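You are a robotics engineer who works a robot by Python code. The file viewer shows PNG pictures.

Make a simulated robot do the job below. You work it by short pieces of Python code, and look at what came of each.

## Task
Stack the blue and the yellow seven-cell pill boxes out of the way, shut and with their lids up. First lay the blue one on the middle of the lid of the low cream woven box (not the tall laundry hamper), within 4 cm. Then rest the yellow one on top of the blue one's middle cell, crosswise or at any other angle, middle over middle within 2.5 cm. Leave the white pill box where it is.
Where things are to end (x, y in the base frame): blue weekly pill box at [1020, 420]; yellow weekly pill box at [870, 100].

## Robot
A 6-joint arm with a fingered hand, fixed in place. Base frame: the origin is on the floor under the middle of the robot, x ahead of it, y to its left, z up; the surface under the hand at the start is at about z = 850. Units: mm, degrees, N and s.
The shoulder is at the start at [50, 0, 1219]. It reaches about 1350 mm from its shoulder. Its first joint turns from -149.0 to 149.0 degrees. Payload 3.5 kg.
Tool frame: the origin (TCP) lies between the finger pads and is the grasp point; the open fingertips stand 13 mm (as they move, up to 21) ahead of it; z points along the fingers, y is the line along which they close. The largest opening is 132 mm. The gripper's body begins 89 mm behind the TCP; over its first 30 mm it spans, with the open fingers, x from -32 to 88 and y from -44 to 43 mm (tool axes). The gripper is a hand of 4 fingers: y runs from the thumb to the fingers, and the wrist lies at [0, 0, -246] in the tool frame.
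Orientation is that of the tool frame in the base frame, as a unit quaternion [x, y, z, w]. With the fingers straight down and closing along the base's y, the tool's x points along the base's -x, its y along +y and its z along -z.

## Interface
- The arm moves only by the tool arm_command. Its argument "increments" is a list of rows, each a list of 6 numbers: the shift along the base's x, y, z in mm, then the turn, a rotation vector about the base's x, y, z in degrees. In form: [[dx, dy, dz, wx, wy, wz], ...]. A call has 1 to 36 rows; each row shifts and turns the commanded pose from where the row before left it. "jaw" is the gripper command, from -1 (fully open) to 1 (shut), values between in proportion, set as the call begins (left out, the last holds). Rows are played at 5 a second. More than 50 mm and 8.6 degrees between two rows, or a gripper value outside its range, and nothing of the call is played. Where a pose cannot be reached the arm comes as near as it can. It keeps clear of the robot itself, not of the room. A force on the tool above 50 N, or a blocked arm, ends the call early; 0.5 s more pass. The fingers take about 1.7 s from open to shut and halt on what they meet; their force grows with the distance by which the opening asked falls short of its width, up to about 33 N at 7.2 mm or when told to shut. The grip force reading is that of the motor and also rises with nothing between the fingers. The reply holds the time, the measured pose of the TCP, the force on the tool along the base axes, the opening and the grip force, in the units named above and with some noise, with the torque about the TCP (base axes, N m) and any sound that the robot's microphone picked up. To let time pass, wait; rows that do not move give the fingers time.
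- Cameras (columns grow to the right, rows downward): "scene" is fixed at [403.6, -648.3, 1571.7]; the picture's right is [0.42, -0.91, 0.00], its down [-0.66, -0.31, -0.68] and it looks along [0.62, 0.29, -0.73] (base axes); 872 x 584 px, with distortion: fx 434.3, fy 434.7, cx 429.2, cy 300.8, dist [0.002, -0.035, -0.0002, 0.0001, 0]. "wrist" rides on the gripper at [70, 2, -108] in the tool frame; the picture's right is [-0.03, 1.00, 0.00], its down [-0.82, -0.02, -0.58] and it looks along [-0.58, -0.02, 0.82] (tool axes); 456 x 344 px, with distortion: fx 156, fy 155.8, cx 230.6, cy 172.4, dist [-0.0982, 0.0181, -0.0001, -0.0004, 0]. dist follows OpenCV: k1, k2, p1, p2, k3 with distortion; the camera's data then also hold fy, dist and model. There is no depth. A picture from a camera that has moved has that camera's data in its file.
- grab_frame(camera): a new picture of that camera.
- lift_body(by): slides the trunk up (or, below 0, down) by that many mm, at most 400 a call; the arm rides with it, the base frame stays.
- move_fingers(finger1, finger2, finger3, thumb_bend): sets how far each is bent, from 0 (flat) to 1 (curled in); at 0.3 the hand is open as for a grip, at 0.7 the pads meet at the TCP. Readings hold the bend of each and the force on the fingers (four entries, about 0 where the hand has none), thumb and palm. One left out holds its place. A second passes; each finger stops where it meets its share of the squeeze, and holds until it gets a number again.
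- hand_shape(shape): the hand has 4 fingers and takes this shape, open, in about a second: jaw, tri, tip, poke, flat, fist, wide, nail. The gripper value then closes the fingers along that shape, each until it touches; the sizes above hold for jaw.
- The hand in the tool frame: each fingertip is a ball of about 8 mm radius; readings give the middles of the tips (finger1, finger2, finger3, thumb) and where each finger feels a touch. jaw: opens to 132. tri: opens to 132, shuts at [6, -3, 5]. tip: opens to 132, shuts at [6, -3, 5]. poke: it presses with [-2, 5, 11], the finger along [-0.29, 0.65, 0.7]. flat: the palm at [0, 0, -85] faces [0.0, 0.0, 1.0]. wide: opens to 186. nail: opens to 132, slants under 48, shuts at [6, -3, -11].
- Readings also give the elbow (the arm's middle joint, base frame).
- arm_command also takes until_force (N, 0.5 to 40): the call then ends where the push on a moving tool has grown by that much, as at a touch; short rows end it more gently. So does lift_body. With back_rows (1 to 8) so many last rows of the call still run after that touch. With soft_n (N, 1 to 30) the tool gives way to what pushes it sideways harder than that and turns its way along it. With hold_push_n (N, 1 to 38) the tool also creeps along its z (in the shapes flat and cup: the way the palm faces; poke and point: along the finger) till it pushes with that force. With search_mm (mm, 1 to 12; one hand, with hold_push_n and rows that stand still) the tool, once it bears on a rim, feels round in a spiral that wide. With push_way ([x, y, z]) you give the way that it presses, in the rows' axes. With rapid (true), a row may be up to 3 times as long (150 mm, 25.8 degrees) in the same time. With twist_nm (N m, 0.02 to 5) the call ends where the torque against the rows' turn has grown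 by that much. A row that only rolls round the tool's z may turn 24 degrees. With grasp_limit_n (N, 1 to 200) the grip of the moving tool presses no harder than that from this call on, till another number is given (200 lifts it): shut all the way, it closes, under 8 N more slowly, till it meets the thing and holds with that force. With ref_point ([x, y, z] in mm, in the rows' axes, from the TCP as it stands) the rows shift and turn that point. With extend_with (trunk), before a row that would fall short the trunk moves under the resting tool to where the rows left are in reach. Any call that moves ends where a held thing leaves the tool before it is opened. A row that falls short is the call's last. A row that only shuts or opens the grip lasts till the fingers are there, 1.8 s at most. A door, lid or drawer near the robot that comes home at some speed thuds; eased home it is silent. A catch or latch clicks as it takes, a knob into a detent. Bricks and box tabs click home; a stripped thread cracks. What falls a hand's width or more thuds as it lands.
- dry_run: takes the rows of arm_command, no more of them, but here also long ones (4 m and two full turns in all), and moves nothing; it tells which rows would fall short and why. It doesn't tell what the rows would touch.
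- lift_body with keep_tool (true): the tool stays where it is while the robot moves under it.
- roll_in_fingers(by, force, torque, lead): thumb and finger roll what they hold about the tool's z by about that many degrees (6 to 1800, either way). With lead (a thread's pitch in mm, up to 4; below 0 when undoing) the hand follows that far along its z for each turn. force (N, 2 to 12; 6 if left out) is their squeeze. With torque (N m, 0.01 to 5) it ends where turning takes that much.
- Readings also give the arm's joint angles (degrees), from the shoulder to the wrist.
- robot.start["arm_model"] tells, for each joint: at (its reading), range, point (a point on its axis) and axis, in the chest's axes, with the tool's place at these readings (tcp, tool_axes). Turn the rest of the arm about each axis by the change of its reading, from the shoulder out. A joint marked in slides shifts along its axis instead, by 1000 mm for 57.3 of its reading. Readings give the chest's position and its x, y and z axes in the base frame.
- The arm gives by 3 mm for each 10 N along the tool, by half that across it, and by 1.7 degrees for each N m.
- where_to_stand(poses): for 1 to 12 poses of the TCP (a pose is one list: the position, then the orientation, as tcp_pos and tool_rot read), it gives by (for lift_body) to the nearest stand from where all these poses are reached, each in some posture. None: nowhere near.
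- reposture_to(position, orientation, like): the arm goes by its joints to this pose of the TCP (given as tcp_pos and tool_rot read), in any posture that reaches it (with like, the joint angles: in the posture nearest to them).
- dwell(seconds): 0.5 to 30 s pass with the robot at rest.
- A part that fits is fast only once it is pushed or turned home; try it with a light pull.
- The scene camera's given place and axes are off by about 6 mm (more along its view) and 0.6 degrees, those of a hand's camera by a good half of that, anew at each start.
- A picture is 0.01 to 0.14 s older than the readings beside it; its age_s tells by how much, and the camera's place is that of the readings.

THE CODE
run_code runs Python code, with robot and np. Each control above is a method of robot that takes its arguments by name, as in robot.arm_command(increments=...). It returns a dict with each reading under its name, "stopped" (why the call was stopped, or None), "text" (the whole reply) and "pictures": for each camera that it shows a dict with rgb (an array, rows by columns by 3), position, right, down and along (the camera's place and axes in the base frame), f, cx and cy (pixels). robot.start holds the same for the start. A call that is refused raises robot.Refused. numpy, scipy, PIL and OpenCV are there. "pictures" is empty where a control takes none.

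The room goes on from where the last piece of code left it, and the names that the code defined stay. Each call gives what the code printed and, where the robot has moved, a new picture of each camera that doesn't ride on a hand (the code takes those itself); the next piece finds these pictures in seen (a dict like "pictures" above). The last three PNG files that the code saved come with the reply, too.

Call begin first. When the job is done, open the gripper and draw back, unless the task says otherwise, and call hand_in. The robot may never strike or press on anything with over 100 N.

Request:
begin()

```text
The code runs in /workdir/runs/start0.
clock: 0.0
tcp_pos: [951.1, 165.8, 972.6]
tool_rot: [0.0, 1.0, 0.0, 0.001]
force: [-0.1, 0.5, -0.1]
wrist_torque: [-0.03, 0.0, 0.02]
gripper_width: 131.6
gripper_force: 0.1
shape: jaw
bend: [0.3, 0.3, 0.3, 0.3]
finger forces: [0.0, 0.1, 0.0, 0.0, 0.0, 0.0]
fingertips: [[18.4, 73.6, 4.9], [-17.2, 74.0, 5.1], [-17.9, -73.3, 5.5], [18.3, -73.9, 5.3]]
joint angles: [-10.4, 0.0, 11.0, 13.9, 0.0, -90.0, -79.6]
elbow: [853.0, 148.1, 1220.3]
trunk travel left (down, up): [-884.0, 86.0]
chest position: [0.2, -0.3, 1218.4]
chest axes: [[1.0, 0.0, 0.0], [0.0, 1.0, 0.0], [0.0, 0.0, 1.0]]
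at 0 s; pictures: scene
```

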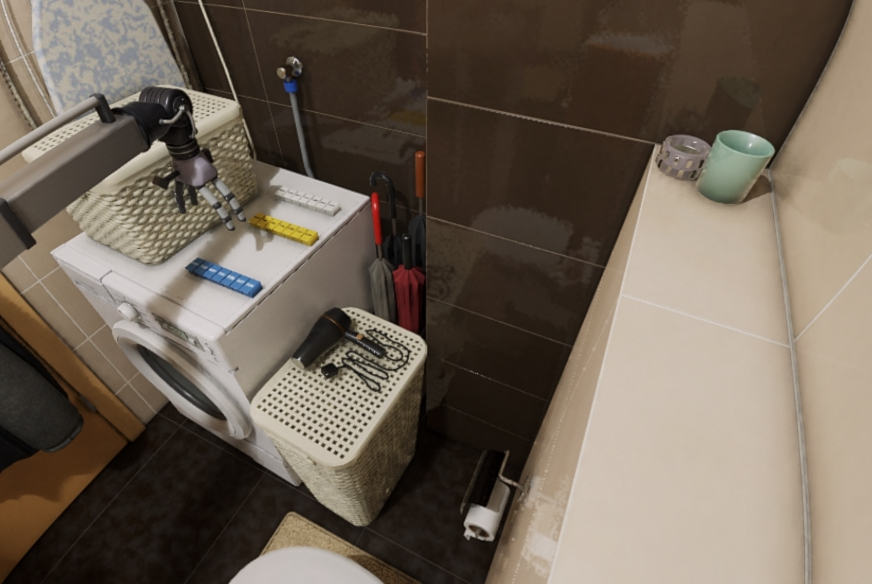

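```python
from PIL import Image
import cv2, json
print({k:v for k,v in robot.start.items() if k not in('pictures','text')})
sc=robot.start['pictures']['scene']
print({k:v for k,v in sc.items() if k!='rgb'})
im=Image.fromarray(sc['rgb'])
im.crop((0,50,400,350)).resize((1600,1200),Image.LANCZOS).save('a.png')
w=robot.grab_frame(camera='wrist')
print(w.keys())
wp=w['pictures']['wrist']
print({k:v for k,v in wp.items() if k!='rgb'})
Image.fromarray(wp['rgb']).resize((1368,1032),Image.LANCZOS).save('b.png')
```

```text
{'stopped': None, 'clock': 0.0, 'tcp_pos': [951.1, 165.8, 972.6], 'tool_rot': [0.0, 1.0, 0.0, 0.001], 'force': [-0.1, 0.5, -0.1], 'wrist_torque': [-0.03, 0.0, 0.02], 'gripper_width': 131.6, 'gripper_force': 0.1, 'shape': 'jaw', 'bend': [0.3, 0.3, 0.3, 0.3], 'finger forces': [0.0, 0.1, 0.0, 0.0, 0.0, 0.0], 'fingertips': [[18.4, 73.6, 4.9], [-17.2, 74.0, 5.1], [-17.9, -73.3, 5.5], [18.3, -73.9, 5.3]], 'joint angles': [-10.4, 0.0, 11.0, 13.9, 0.0, -90.0, -79.6], 'elbow': [853.0, 148.1, 1220.3], 'trunk travel left (down, up)': [-884.0, 86.0], 'chest position': [0.2, -0.3, 1218.4], 'chest axes': [[1.0, 0.0, 0.0], [0.0, 1.0, 0.0], [0.0, 0.0, 1.0]], 'arm_model': {'at': [-10.44, 0.0, 11.03, 13.9, 0.05, -89.96, -79.56], 'range': [[-147.0, 147.0], [0.0, 0.0], [0.0, 18.0], [0.0, 18.0], [-164.0, 164.0], [-115.0, 115.0], [-172.0, 172.0]], 'point': [[50.0, 0.0, -110.0], [50.0, 0.0, 0.0], [593.4, 100.1, 0.0], [851.6, 147.7, 0.0], [851.6, 147.7, 0.0], [950.0, 165.8, 0.0], [950.0, 165.9, -65.0]], 'axis': [[0.0, 0.0, -1.0], [0.0, 0.0, 0.0], [0.9835, 0.1812, 0.0], [0.9835, 0.1812, 0.0], [0.9835, 0.1812, 0.0], [0.1812, -0.9834, -0.0008], [0.0005, 0.0009, -1.0]], 'slides': [False, False, True, True, False, False, False], 'tcp': [950.1, 166.0, -246.4], 'tool_axes': [[-1.0, 0.0001,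 -0.0005], [0.0001, 1.0, 0.0009], [0.0005, 0.0009, -1.0]]}}
{'position': array([ 403.6, -648.3, 1571.7]), 'right': array([ 0.424 , -0.9057,  0.    ]), 'down': array([-0.662 , -0.3099, -0.6824]), 'along': array([ 0.618 ,  0.2893, -0.731 ]), 'f': 434.3, 'cx': 429.2, 'cy': 300.8, 'fy': 434.7, 'dist': array([ 0.002 , -0.035 , -0.0002,  0.0001,  0.    ]), 'model': 'radial', 'age_s': 0.12}
dict_keys(['stopped', 'text', 'taken', 'pictures'])
{'position': array([ 879.5,  168.6, 1080.9]), 'right': array([0.0258, 0.9997, 0.0013]), 'down': array([ 0.816 , -0.0218,  0.5775]), 'along': array([ 0.5775, -0.0138, -0.8163]), 'f': 156.0, 'cx': 230.6, 'cy': 172.4, 'fy': 155.8, 'dist': array([-0.0982,  0.0181, -0.0001, -0.0004,  0.    ]), 'model': 'radial', 'age_s': 0.05}
at 0 s; pictures: a.png, b.png
```

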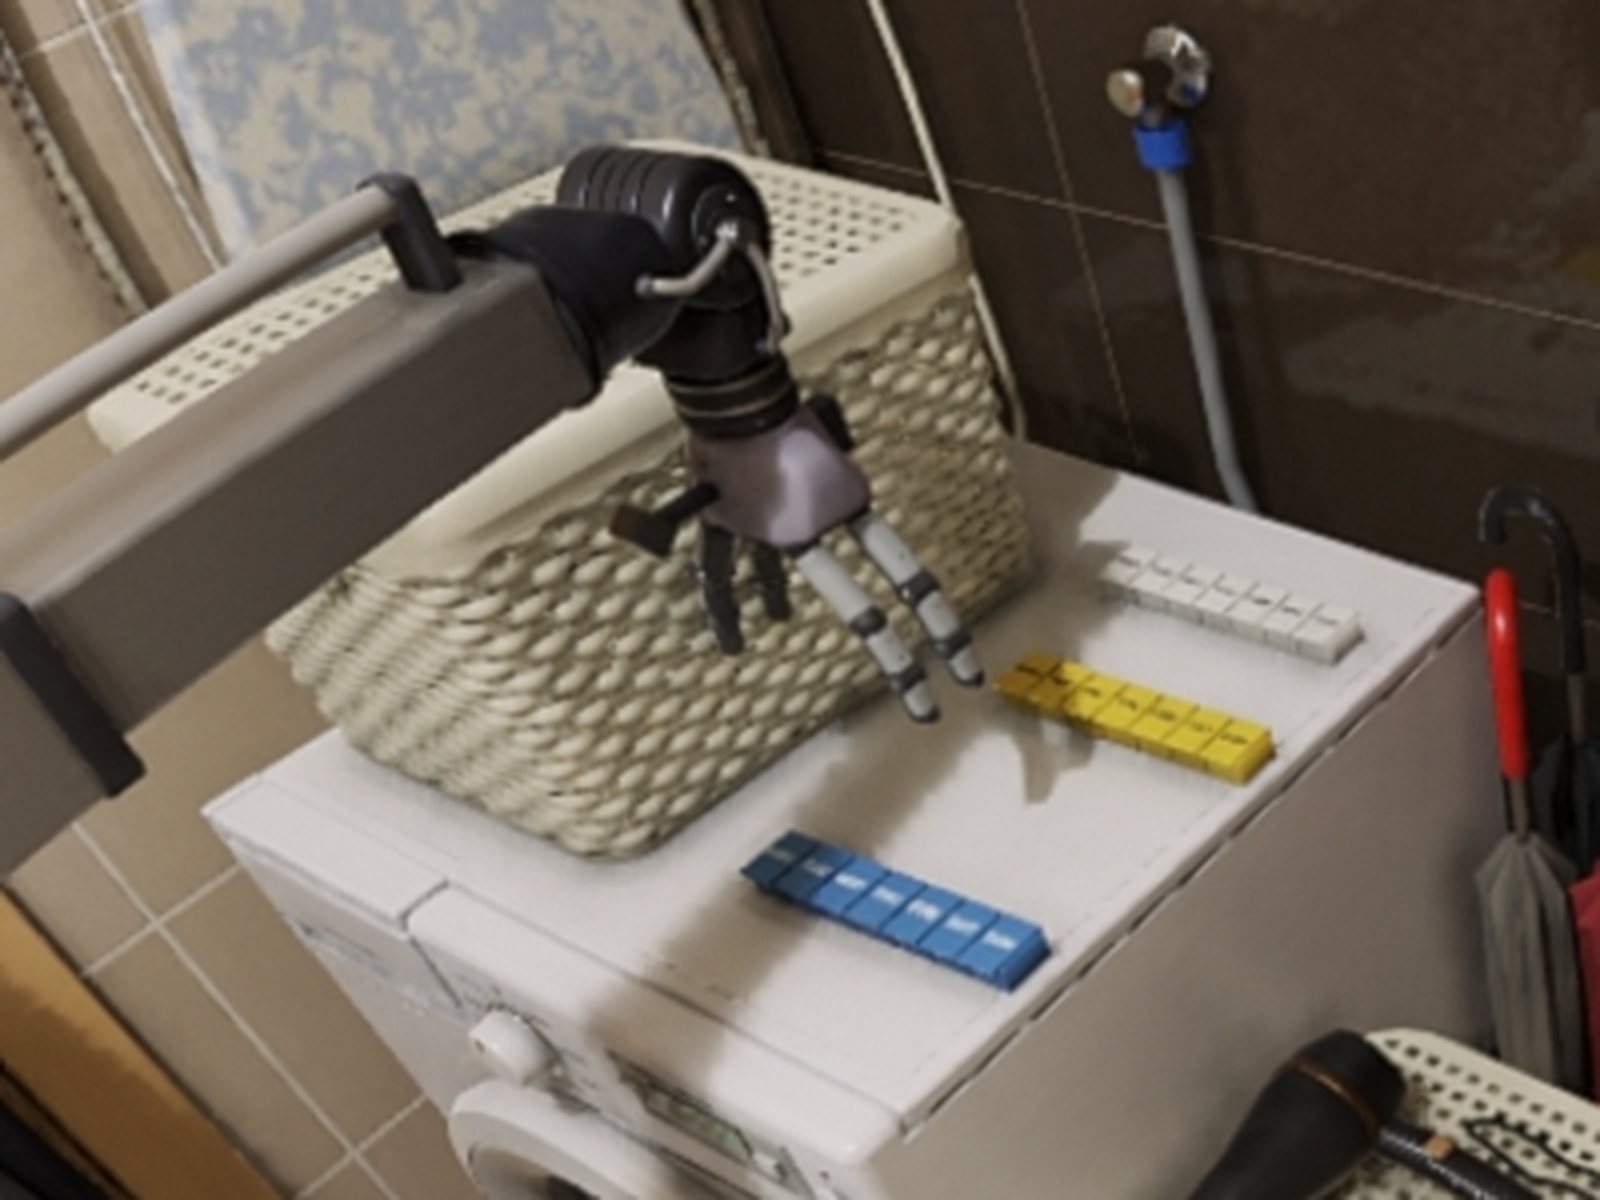

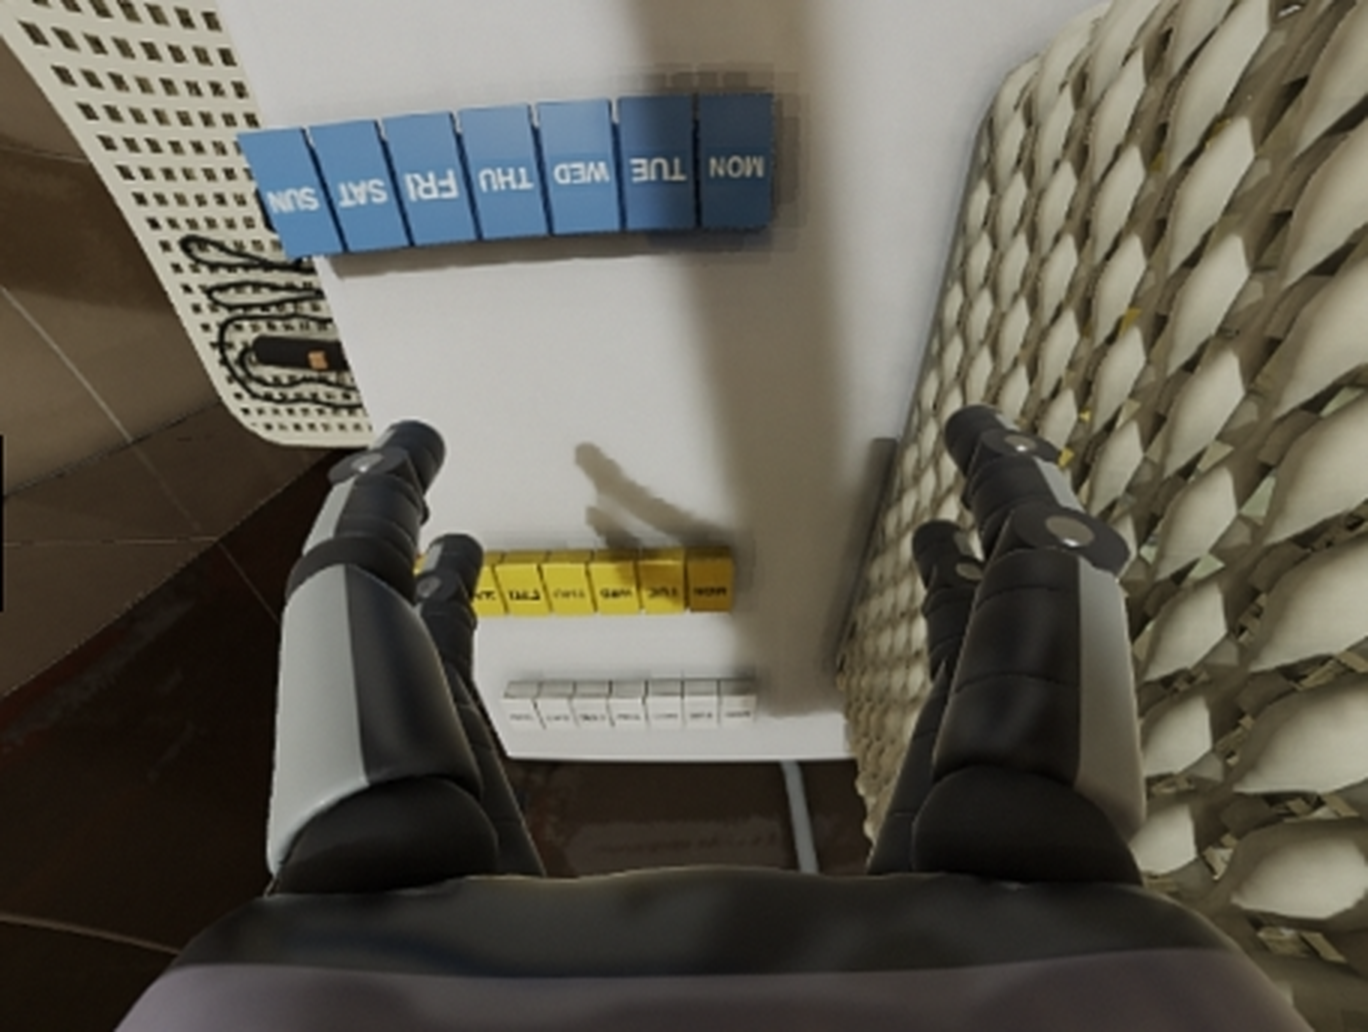

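```python
from scipy.spatial.transform import Rotation as Rot
def K(c): return np.array([[c['f'],0,c['cx']],[0,c.get('fy',c['f']),c['cy']],[0,0,1.]])
def RM(c): return np.array([c['right'],c['down'],c['along']])
def ray(c,u,v):
    p=cv2.undistortPointsIter(np.array([[[u,v]]],float),K(c),np.array(c['dist']),None,None,(3,100,1e-9))[0,0]
    d=RM(c).T@np.array([p[0],p[1],1.]); return d/np.linalg.norm(d)
def onz(c,u,v,z):
    d=ray(c,u,v); o=np.array(c['position']); return o+d*(z-o[2])/d[2]
def proj(c,P):
    P=np.atleast_2d(np.array(P,float)); Q=(P-c['position'])@RM(c).T
    return cv2.projectPoints(Q,np.zeros(3),np.zeros(3),K(c),np.array(c['dist']))[0][:,0]
def tri(obs):
    A=np.zeros((3,3));b=np.zeros(3)
    for c,u,v in obs:
        d=ray(c,u,v);M=np.eye(3)-np.outer(d,d);A+=M;b+=M@c['position']
    P=np.linalg.solve(A,b)
    return P,[np.round(proj(c,P)[0]-[u,v],1) for c,u,v in obs]
np.set_printoptions(precision=1,suppress=True)
S=lambda x,y:(sc,(x+.5)/4-.5,(y+.5)/4-.5+50)
W=lambda x,y:(wp,(x+.5)/3-.5,(y+.5)/3-.5)
print('blue MON far',tri([S(792,830),W(768,228)]))
print('blue MON near',tri([S(742,870),W(773,94)]))
print('blue SUN far',tri([S(1043,928),W(287,260)]))
print('blue SUN near',tri([S(1000,972),W(237,133)]))
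print('yel MON far',tri([S(1035,650),W(733,610)]))
print('yel MON near',tri([S(993,684),W(733,560)]))
for n,p in dict(y1=(1035,650),y2=(993,684),y3=(1272,730),y4=(1232,768)).items(): print(n,onz(*S(*p),872))
for z in (1040,1060,1080,1100):
    print(z,[onz(*S(*p),z) for p in [(88,410),(960,215),(670,140),(400,540)]])
print('bottom',[onz(*S(*p),850) for p in [(350,745),(610,862),(1035,580)]])
print(robot.start['text'])
```

```text
blue MON far (array([887.5, 198.7, 873.9]), [array([ 0.7, -0.2]), array([ 0.8, -1.3])])
blue MON near (array([846. , 197.8, 875.2]), [array([ 0.2, -0. ]), array([ 0.3, -0.4])])
blue SUN far (array([886.1,   2.3, 875.6]), [array([ 1.1, -0.9]), array([ 0.3, -2.7])])
blue SUN near (array([845.7,   1.6, 874.8]), [array([ 0.2, -0.1]), array([-0. , -0.6])])
yel MON far (array([1096. ,  188.6,  874.2]), [array([ 0.1, -0.3]), array([-0. , -0.5])])
yel MON near (array([1053.6,  187.5,  875.1]), [array([ 0.2, -0.4]), array([ 0. , -0.7])])
y1 [1096.8  190.3  872. ]
y2 [1054.7  190.2  872. ]
y3 [1092.6   -7.2  872. ]
y4 [1049.9   -6.8  872. ]
1040 [array([ 882. ,  749.4, 1040. ]), array([1333.6,  400.7, 1040. ]), array([1353.4,  722.3, 1040. ]), array([ 862.1,  394.1, 1040. ])]
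1060 [array([ 864. ,  696.8, 1060. ]), array([1298.6,  361.2, 1060. ]), array([1317.7,  670.7, 1060. ]), array([ 844.9,  354.9, 1060. ])]
1080 [array([ 846. ,  644.2, 1080. ]), array([1263.7,  321.8, 1080. ]), array([1282. ,  619.2, 1080. ]), array([ 827.7,  315.7, 1080. ])]
1100 [array([ 828. ,  591.7, 1100. ]), array([1228.7,  282.3, 1100. ]), array([1246.2,  567.6, 1100. ]), array([ 810.4,  276.4, 1100. ])]
bottom [array([839.8, 570.2, 850. ]), array([832.1, 309.9, 850. ]), array([1187.6,  275. ,  850. ])]
clock: 0.0
tcp_pos: [951.1, 165.8, 972.6]
tool_rot: [0.0, 1.0, 0.0, 0.001]
force: [-0.1, 0.5, -0.1]
wrist_torque: [-0.03, 0.0, 0.02]
gripper_width: 131.6
gripper_force: 0.1
shape: jaw
bend: [0.3, 0.3, 0.3, 0.3]
finger forces: [0.0, 0.1, 0.0, 0.0, 0.0, 0.0]
fingertips: [[18.4, 73.6, 4.9], [-17.2, 74.0, 5.1], [-17.9, -73.3, 5.5], [18.3, -73.9, 5.3]]
joint angles: [-10.4, 0.0, 11.0, 13.9, 0.0, -90.0, -79.6]
elbow: [853.0, 148.1, 1220.3]
trunk travel left (down, up): [-884.0, 86.0]
chest position: [0.2, -0.3, 1218.4]
chest axes: [[1.0, 0.0, 0.0], [0.0, 1.0, 0.0], [0.0, 0.0, 1.0]]
at 0 s; pictures: none, as the robot has not moved
```

```python
def Rtilt(theta,head):
    # theta: tilt of tool z from straight down; head: heading of the fingers (deg from +x); camera on top
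    t=np.radians(theta);h=np.radians(head)
    f=np.array([np.cos(h),np.sin(h),0]);up=np.array([0,0,1.])
    z=f*np.sin(t)-up*np.cos(t); x=f*np.cos(t)+up*np.sin(t); y=np.cross(z,x)
    return Rot.from_matrix(np.array([x,y,z]).T)
last=robot.start
def pose(): return np.array(last['tcp_pos'],float),Rot.from_quat(last['tool_rot'])
def dry(p,R):
    p0,R0=pose()
    r=robot.dry_run(increments=[list(map(float,np.r_[np.array(p)-p0,(R*R0.inv()).as_rotvec(degrees=True)]))])
    return r['text']
p0,R0=pose()
print(dry(p0+[0,-60,0],R0))
print(dry(p0+[0,-60,40],R0))
print(dry(p0+[0,-60,80],R0))
print(dry(p0+[0,-60,-100],R0))
print(dry([866,100,980],Rtilt(60,90)))
for P,R in [([866,100,880],Rtilt(60,90)),([1073,91,880],Rtilt(60,90)),([1020,420,1150],Rtilt(60,90)),([1020,420,1175],Rtilt(60,0)),([1020,420,1130],R0)]:
    print(P,robot.where_to_stand(poses=[list(map(float,np.r_[P,R.as_quat()]))])['text'])
```

```text
every row is in reach
fingertips at the last pose, as now bent (base frame): [[932.0, 180.0, 968.0], [968.0, 180.0, 968.0], [968.0, 32.0, 968.0], [932.0, 32.0, 968.0]]
would fall short: row 1 (row 1: the arm can't take that pose from this posture; short by 71.0 mm and 0.0 degrees; no clear posture reaches the last pose from here; with extend_with the robot looks for a place from which the rows are in reach)
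fingertips at the last pose, as now bent (base frame): [[932.0, 180.0, 1008.0], [968.0, 180.0, 1008.0], [968.0, 32.0, 1008.0], [932.0, 32.0, 1008.0]]
would fall short: row 1 (row 1: the arm can't take that pose from this posture; short by 100.0 mm and 0.0 degrees; no clear posture reaches the last pose from here; with extend_with the robot looks for a place from which the rows are in reach)
fingertips at the last pose, as now bent (base frame): [[932.0, 180.0, 1048.0], [968.0, 180.0, 1048.0], [968.0, 32.0, 1048.0], [932.0, 32.0, 1048.0]]
would fall short: row 1 (row 1: the arm can't take that pose from this posture; short by 116.0 mm and 0.0 degrees; the last pose is in reach with the trunk moved by -100.0 mm; with extend_with the robot looks for a place from which the rows are in reach)
fingertips at the last pose, as now bent (base frame): [[932.0, 180.0, 868.0], [968.0, 180.0, 868.0], [968.0, 32.0, 868.0], [932.0, 32.0, 868.0]]
would fall short: row 1 (row 1: the arm can't take that pose from this posture; short by 91.0 mm and 88.0 degrees; no clear posture reaches the last pose from here; with extend_with the robot looks for a place from which the rows are in reach)
fingertips at the last pose, as now bent (base frame): [[939.0, 113.0, 993.0], [939.0, 96.0, 962.0], [791.0, 96.0, 962.0], [791.0, 114.0, 993.0]]
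[866, 100, 880] by: None
[1073, 91, 880] by: None
[1020, 420, 1150] by: None
[1020, 420, 1175] by: None
[1020, 420, 1130] by: None
at 0 s; pictures: scene
```

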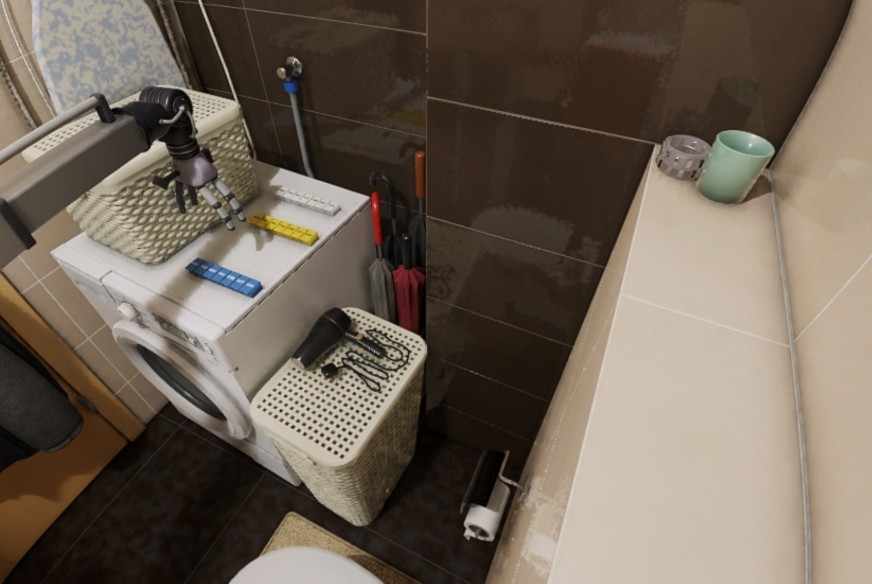

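```python
def drows(rows):
    return robot.dry_run(increments=[list(map(float,r)) for r in rows])['text'].split('\n')[0]
for dz in (2,5,10,20,30,-2,-5,-10,-20,-30,-40,-50):
    print(dz,drows([[0,0,dz,0,0,0]]))
print(drows([[0,0,5,0,0,0]]*20))
print(drows([[0,0,-5,0,0,0]]*30))
def tcp_from_wrist(w,R): return np.array(w)+R.apply([0,0,246])
for w,R in [([866,-113,1218.6],Rtilt(60,90)),([1020,207,1218.6],Rtilt(60,90)),([807,420,1218.6],Rtilt(60,0)),([951,100,1218.6],Rtilt(0,180)),([951,100,1218.6],Rtilt(0,90)),([951,100,1218.6],Rtilt(0,0))]:
    P=tcp_from_wrist(w,R)
    print(P,dry(P,R).split('\n')[0], robot.where_to_stand(poses=[list(map(float,np.r_[P,R.as_quat()]))])['text'])
```

```text
2 every row is in reach
5 would fall short: row 1 (row 1: the arm can't take that pose from this posture; short by 5.0 mm and 0.0 degrees; no clear posture reaches the last pose from here; with extend_with the robot looks for a place from which the rows are in reach)
10 would fall short: row 1 (row 1: the arm can't take that pose from this posture; short by 10.0 mm and 0.0 degrees; no clear posture reaches the last pose from here; it does with the tool turned by [15.0, 0.0, 0.0] degrees about the base axes; with extend_with the robot looks for a place from which the rows are in reach)
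20 would fall short: row 1 (row 1: the arm can't take that pose from this posture; short by 20.0 mm and 0.0 degrees; no clear posture reaches the last pose from here; with extend_with the robot looks for a place from which the rows are in reach)
30 would fall short: row 1 (row 1: the arm can't take that pose from this posture; short by 30.0 mm and 0.0 degrees; no clear posture reaches the last pose from here; with extend_with the robot looks for a place from which the rows are in reach)
-2 every row is in reach
-5 would fall short: row 1 (row 1: the arm can't take that pose from this posture; short by 5.0 mm and 0.0 degrees; no clear posture reaches the last pose from here; with extend_with the robot looks for a place from which the rows are in reach)
-10 would fall short: row 1 (row 1: the arm can't take that pose from this posture; short by 10.0 mm and 0.0 degrees; no clear posture reaches the last pose from here; with extend_with the robot looks for a place from which the rows are in reach)
-20 would fall short: row 1 (row 1: the arm can't take that pose from this posture; short by 20.0 mm and 0.0 degrees; no clear posture reaches the last pose from here; with extend_with the robot looks for a place from which the rows are in reach)
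-30 would fall short: row 1 (row 1: the arm can't take that pose from this posture; short by 30.0 mm and 0.0 degrees; no clear posture reaches the last pose from here; with extend_with the robot looks for a place from which the rows are in reach)
-40 would fall short: row 1 (row 1: the arm can't take that pose from this posture; short by 39.0 mm and 0.0 degrees; no clear posture reaches the last pose from here; with extend_with the robot looks for a place from which the rows are in reach)
-50 would fall short: row 1 (row 1: the arm can't take that pose from this posture; short by 49.0 mm and 0.0 degrees; the last pose is in reach with the trunk moved by -50.0 mm; with extend_with the robot looks for a place from which the rows are in reach)
would fall short: row 1, 2, 3, 4, 5, 6, 7, 8, 9, 10, 11, 12, 13, 14, 15, 16, 17, 18, 19, 20 (row 1: the arm can't take that pose from this posture; short by 5.0 mm and 0.0 degrees; no clear posture reaches the last pose from here; with extend_with the robot looks for a place from which the rows are in reach)
would fall short: row 1, 2, 3, 4, 5, 6, 7, 8, 9, 10, 11, 12, 13, 14, 15, 16, 17, 18, 19, 20, 21, 22, 23, 24, 25, 26, 27, 28, 29, 30 (row 1: the arm can't take that pose from this posture; short by 5.0 mm and 0.0 degrees; the last pose is in reach with the trunk moved by -150.0 mm; with extend_with the robot looks for a place from which the rows are in reach)
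[ 866.   100.  1095.6] would fall short: row 1 (row 1: the arm can't take that pose from this posture; short by 163.0 mm and 103.0 degrees; another posture of the arm reaches the last pose; with extend_with the robot looks for a place from which the rows are in reach) by: 0.0
[1020.   420.  1095.6] would fall short: row 1 (row 1: the arm can't take that pose from this posture; short by 288.0 mm and 103.0 degrees; another posture of the arm reaches the last pose; with extend_with the robot looks for a place from which the rows are in reach) by: 0.0
[1020.   420.  1095.6] would fall short: row 1 (row 1: the arm can't take that pose from this posture; short by 287.0 mm and 177.0 degrees; another posture of the arm reaches the last pose; with extend_with the robot looks for a place from which the rows are in reach) by: 0.0
[951.  100.  972.6] every row is in reach by: 0.0
[951.  100.  972.6] every row is in reach by: 0.0
[951.  100.  972.6] every row is in reach by: 0.0
at 0 s; pictures: scene
```

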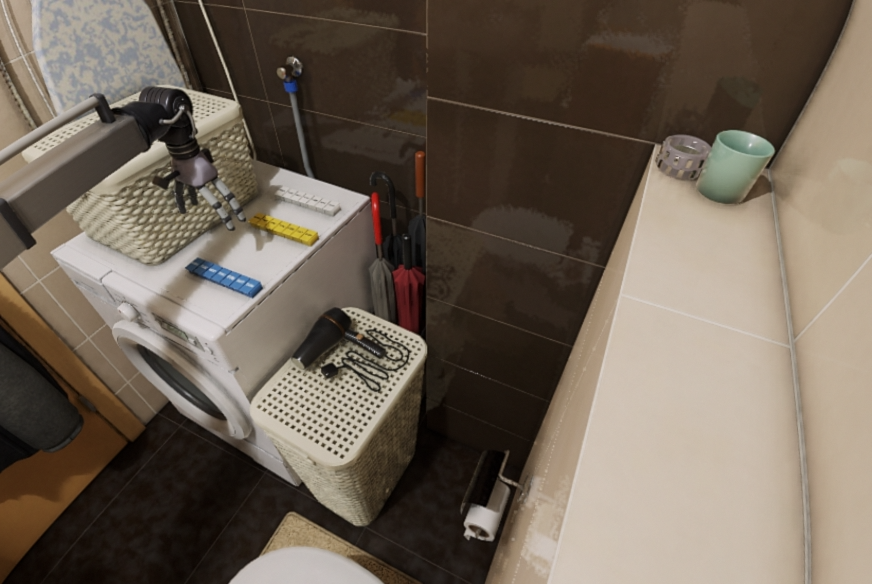

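```python
from scipy.spatial.transform import Slerp
L=246.4
def show(r,keys=('stopped','clock','tcp_pos','tool_rot','force','wrist_torque','gripper_width','gripper_force','bend','finger forces','fingertips','joint angles','trunk travel left (down, up)')):
    print({k:r.get(k) for k in keys if k in r})
def upd(r):
    global last
    if 'tcp_pos' in r: last=r
    return r
def wrist():
    p,R=pose(); return p-R.apply([0,0,L])
def plan(wxy,R,step=25,astep=5):
    p0,R0=pose(); w0=wrist(); w1=np.array([wxy[0],wxy[1],w0[2]])
    ang=np.degrees((R*R0.inv()).magnitude())
    n=int(max(1,np.ceil((np.linalg.norm(w1-w0)+np.radians(ang)*L*0.5)/step),np.ceil(ang/astep)))
    sl=Slerp([0,1],Rot.concatenate([R0,R])); rows=[];pp,Rp=p0,R0
    for i in range(1,n+1):
        s=i/n; Ri=sl(s); pi=w0+(w1-w0)*s+Ri.apply([0,0,L])
        rows.append(list(map(float,np.r_[pi-pp,(Ri*Rp.inv()).as_rotvec(degrees=True)]))); pp,Rp=pi,Ri
    return rows
def wmove(wxy,R=None,step=25,astep=5,go=True,**kw):
    if R is None: R=pose()[1]
    rows=plan(wxy,R,step,astep)
    assert len(rows)<=36,len(rows)
    t=robot.dry_run(increments=rows)['text']
    if not t.startswith('every') or not go:
        print('DRY:',t); 
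        if go: raise RuntimeError('not in reach')
        return None
    r=upd(robot.arm_command(increments=rows,**kw))
    if r['stopped']: print('STOPPED',r['stopped'])
    return r
def tmove(txy,R=None,**kw):
    if R is None: R=pose()[1]
    return wmove(np.array(txy[:2])-R.apply([0,0,L])[:2],R,**kw)
def lift(by,**kw):
    r=upd(robot.lift_body(by=float(by),**kw))
    if r['stopped']: print('STOPPED',r['stopped'])
    return r
def grab(cam='wrist',name=None,s=3,crop=None):
    c=robot.grab_frame(camera=cam)['pictures'][cam]
    if name:
        im=Image.fromarray(c['rgb'])
        if crop: im=im.crop(crop)
        im.resize((im.width*s,im.height*s),Image.LANCZOS).save(name)
    return c
r=wmove([951,100],Rtilt(0,180)); show(r)
r=lift(80); print(r['text'])
w1=grab('wrist','a.png')
for sh in ('tip','tri','nail','jaw'):
    r=upd(robot.hand_shape(shape=sh)); print(sh,r['fingertips'],r['bend'])
```

```text
{'stopped': None, 'clock': 1.1, 'tcp_pos': [951.4, 101.7, 971.8], 'tool_rot': [0.0, 1.0, 0.0, 0.001], 'force': [-0.7, 0.4, 0.8], 'wrist_torque': [0.02, 0.0, 0.04], 'gripper_width': 131.6, 'gripper_force': 0.1, 'bend': [0.3, 0.3, 0.3, 0.3], 'finger forces': [0.1, 0.1, 0.1, 0.0, 0.0, 0.0], 'fingertips': [[18.4, 73.6, 4.9], [-17.2, 74.0, 5.1], [-17.9, -73.3, 5.5], [18.3, -73.9, 5.3]], 'joint angles': [-6.4, 0.0, 10.8, 13.6, 0.1, -90.0, -83.6], 'trunk travel left (down, up)': [-884.0, 86.0]}
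clock: 2.6
tcp_pos: [950.5, 101.4, 1051.6]
tool_rot: [0.0, 1.0, -0.001, 0.001]
force: [0.0, 0.2, -0.1]
wrist_torque: [0.0, 0.01, 0.02]
gripper_width: 131.6
gripper_force: 0.0
shape: jaw
bend: [0.3, 0.3, 0.3, 0.3]
finger forces: [0.0, 0.1, 0.0, 0.1, 0.0, 0.0]
fingertips: [[18.4, 73.6, 4.9], [-17.2, 74.0, 5.1], [-17.9, -73.3, 5.5], [18.3, -73.9, 5.3]]
joint angles: [-6.4, 0.0, 10.8, 13.6, 0.0, -90.0, -83.6]
elbow: [852.3, 89.5, 1300.2]
trunk travel left (down, up): [-964.0, 6.0]
chest position: [0.2, 0.3, 1299.4]
chest axes: [[1.0, 0.0, -0.0001], [0.0, 1.0, 0.0], [0.0001, 0.0, 1.0]]
tip [[18.4, 73.6, 4.9], [-17.2, 74.0, 5.1], [-17.9, -73.3, 5.5], [18.3, -73.9, 5.3]] [0.3, 0.3, 0.3, 0.3]
tri [[18.4, 73.6, 4.9], [-17.2, 74.0, 5.1], [-17.9, -73.3, 5.5], [18.3, -73.9, 5.3]] [0.3, 0.3, 0.3, 0.3]
nail [[18.4, 73.6, 4.9], [-17.2, 74.0, 5.1], [-17.9, -73.3, 5.5], [18.3, -73.9, 5.3]] [0.3, 0.3, 0.3, 0.3]
jaw [[18.4, 73.6, 4.9], [-17.2, 74.0, 5.1], [-17.9, -73.3, 5.5], [18.3, -73.9, 5.3]] [0.3, 0.3, 0.3, 0.3]
at 6 s; pictures: scene, a.png
```

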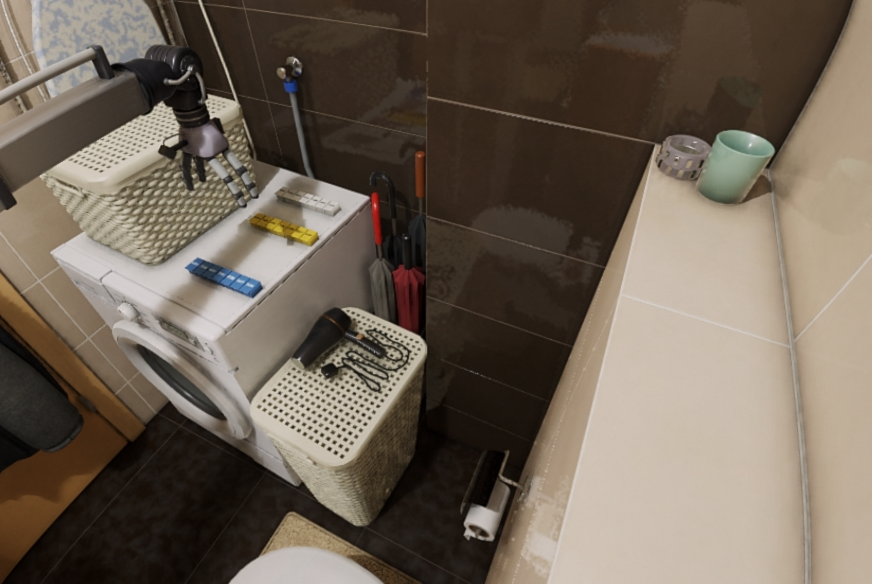

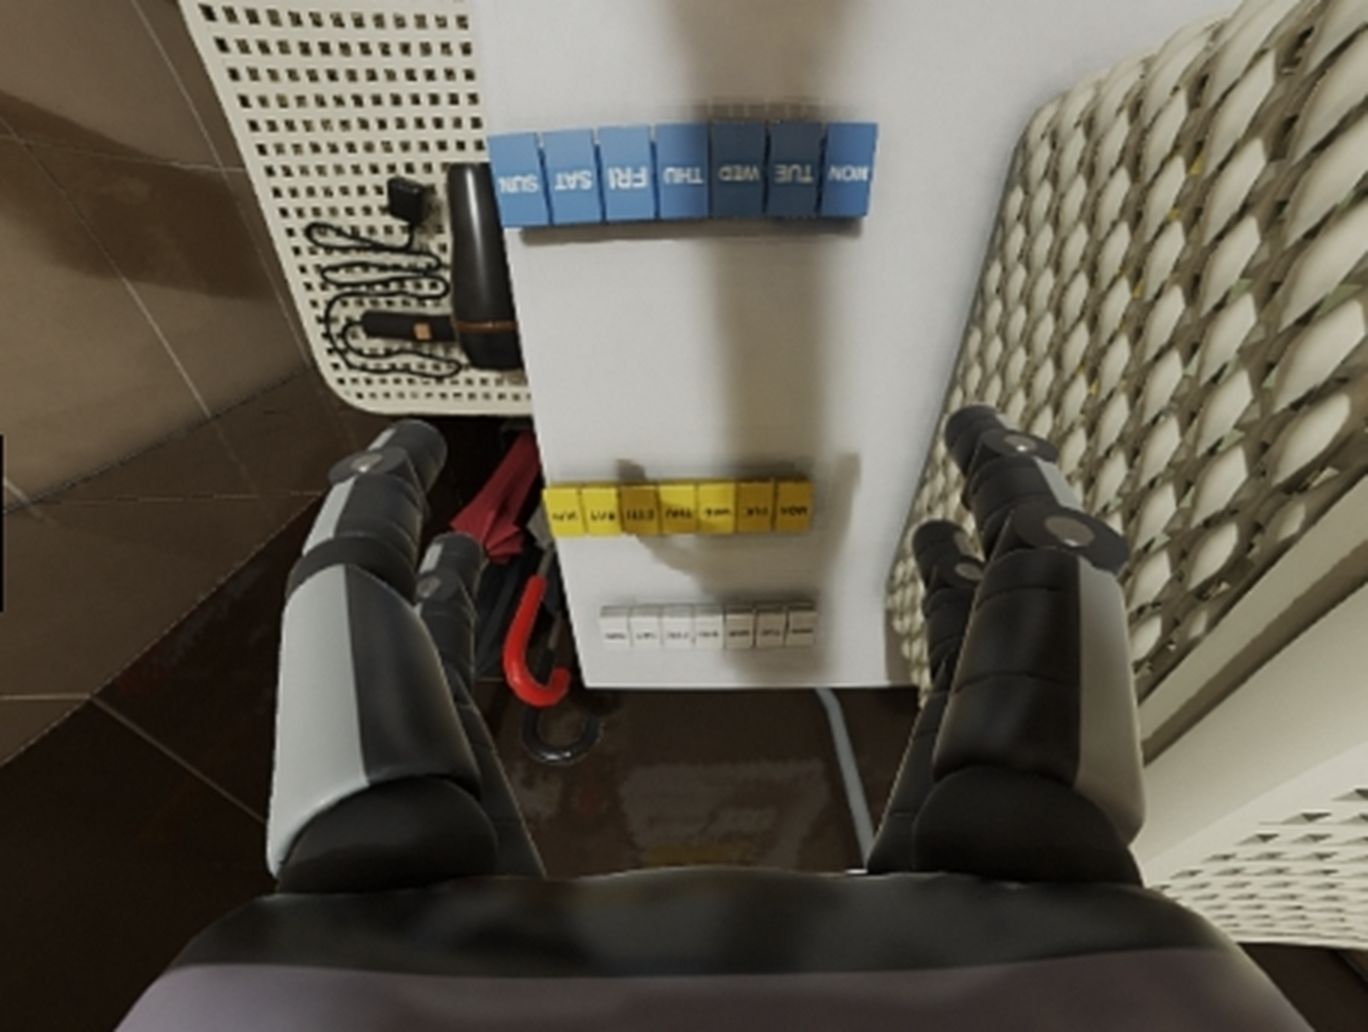

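```python
Z=[0,0,0,0,0,0]
for sh in ('jaw','tip','tri'):
    upd(robot.hand_shape(shape=sh))
    for j in (-0.3,0.35,0.8):
        r=upd(robot.arm_command(increments=[Z]*5,jaw=j)); print(sh,j,r['gripper_width'],r['fingertips'],r['bend'])
        if j==0.35: grab('wrist',f'{sh}.png',2)
    r=upd(robot.arm_command(increments=[Z]*5,jaw=-1))
upd(robot.hand_shape(shape='jaw'))
```

```text
jaw -0.3 85.1 [[18.0, 51.5, 4.8], [-17.5, 51.7, 5.8], [-17.9, -51.5, 4.8], [18.1, -51.1, 6.0]] [0.44, 0.44, 0.44, 0.45]
jaw 0.35 42.3 [[18.2, 28.3, 5.0], [-18.8, 28.9, 4.7], [-18.3, -28.8, 5.1], [17.6, -29.7, 5.7]] [0.57, 0.57, 0.57, 0.58]
jaw 0.8 13.4 [[18.4, 14.4, 4.8], [-18.5, 15.4, 5.6], [-18.2, -15.0, 5.2], [18.1, -13.8, 4.9]] [0.66, 0.66, 0.66, 0.66]
tip -0.3 83.5 [[18.5, 51.2, 5.4], [-18.5, 50.5, 4.7], [-18.0, -50.9, 5.2], [17.9, -50.5, 4.9]] [0.44, 0.44, 0.44, 0.45]
tip 0.35 42.2 [[17.6, 28.9, 4.1], [-18.3, 28.6, 4.7], [-17.8, -29.4, 5.8], [17.6, -29.5, 5.4]] [0.57, 0.57, 0.57, 0.57]
tip 0.8 12.5 [[17.8, 13.7, 5.6], [-18.1, 13.4, 5.2], [-18.0, -14.0, 5.2], [18.2, -14.6, 5.0]] [0.66, 0.67, 0.67, 0.66]
tri -0.3 84.8 [[17.6, 49.7, 5.2], [-18.6, 50.4, 5.4], [-17.3, -50.7, 4.9], [17.2, -51.7, 4.6]] [0.44, 0.44, 0.44, 0.44]
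tri 0.35 42.2 [[18.1, 29.4, 5.0], [-18.5, 29.5, 5.0], [-18.0, -28.9, 5.0], [17.1, -28.8, 4.7]] [0.57, 0.57, 0.57, 0.58]
tri 0.8 12.4 [[18.5, 14.7, 4.5], [-18.3, 14.1, 5.1], [-17.7, -13.8, 4.7], [17.8, -14.1, 4.2]] [0.67, 0.66, 0.66, 0.66]
at 37 s; pictures: scene, jaw.png, tip.png, tri.png
```

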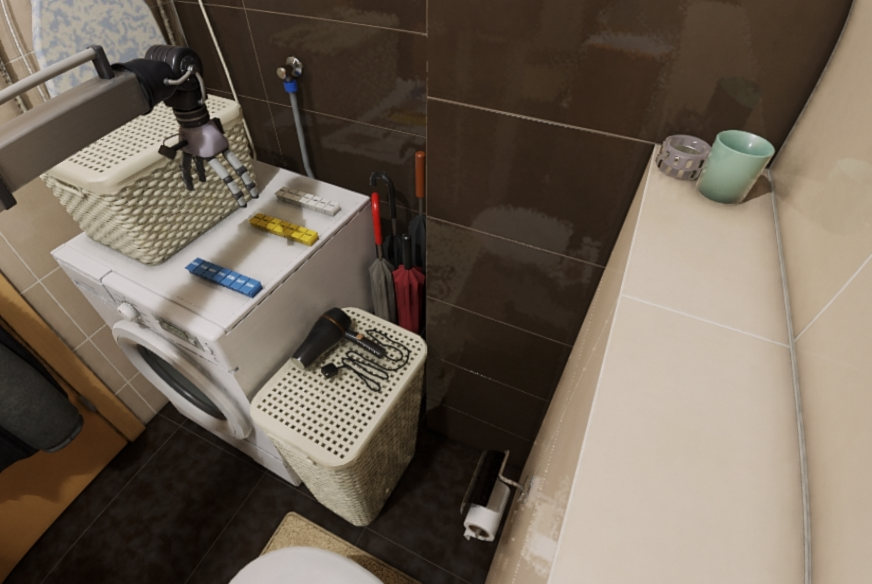

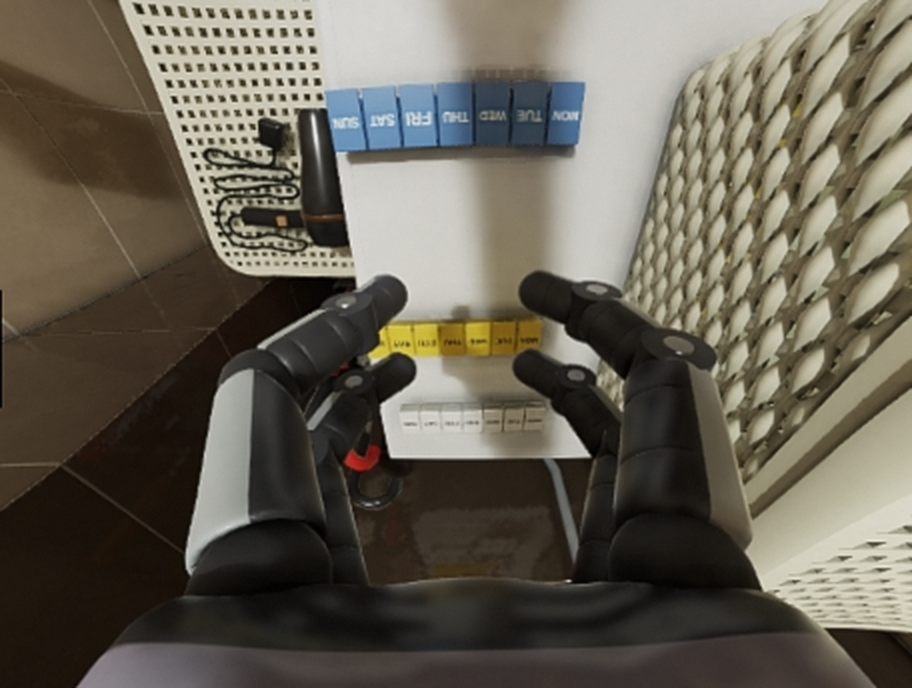

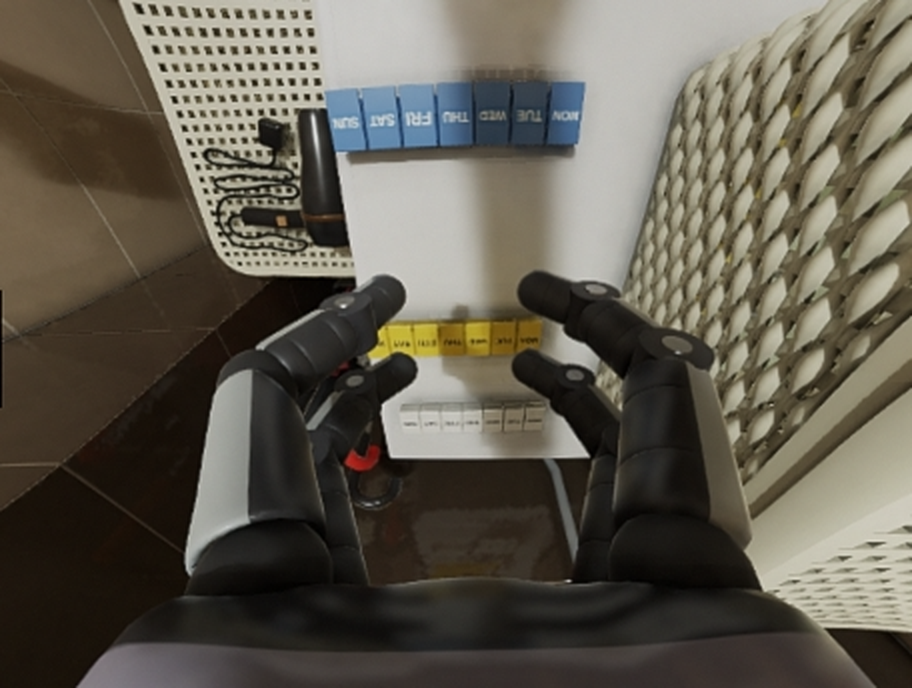

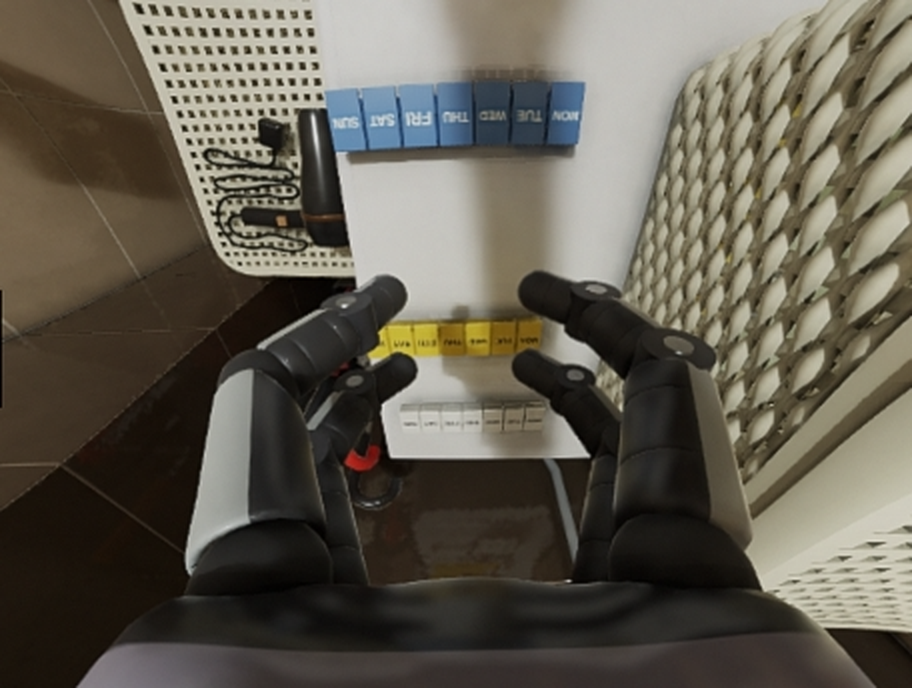

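```python
r=wmove([900,-100],Rtilt(0,90)); show(r,('tcp_pos','joint angles'))
r=wmove([900,-100],Rtilt(60,90)); show(r)
w2=grab('wrist','a.png')
s2=grab('scene','b.png',4,(0,30,400,330))
```

```text
{'tcp_pos': [900.8, -100.9, 1052.3], 'joint angles': [6.8, 0.0, 9.4, 12.1, 0.2, -89.9, -6.4]}
{'stopped': None, 'clock': 43.8, 'tcp_pos': [900.4, 116.1, 1175.7], 'tool_rot': [0.611, 0.614, 0.353, -0.354], 'force': [0.2, -0.6, 0.8], 'wrist_torque': [0.01, 0.01, -0.01], 'gripper_width': 132.0, 'gripper_force': 0.0, 'bend': [0.3, 0.3, 0.3, 0.3], 'finger forces': [0.0, 0.1, 0.1, 0.0, 0.0, 0.1], 'fingertips': [[18.2, 74.2, 4.4], [-17.5, 74.3, 5.0], [-18.2, -73.7, 4.9], [18.0, -73.3, 4.5]], 'joint angles': [6.6, 0.0, 9.6, 12.0, 59.7, -96.0, -3.6], 'trunk travel left (down, up)': [-964.0, 6.0]}
at 44 s; pictures: scene, a.png, b.png
```

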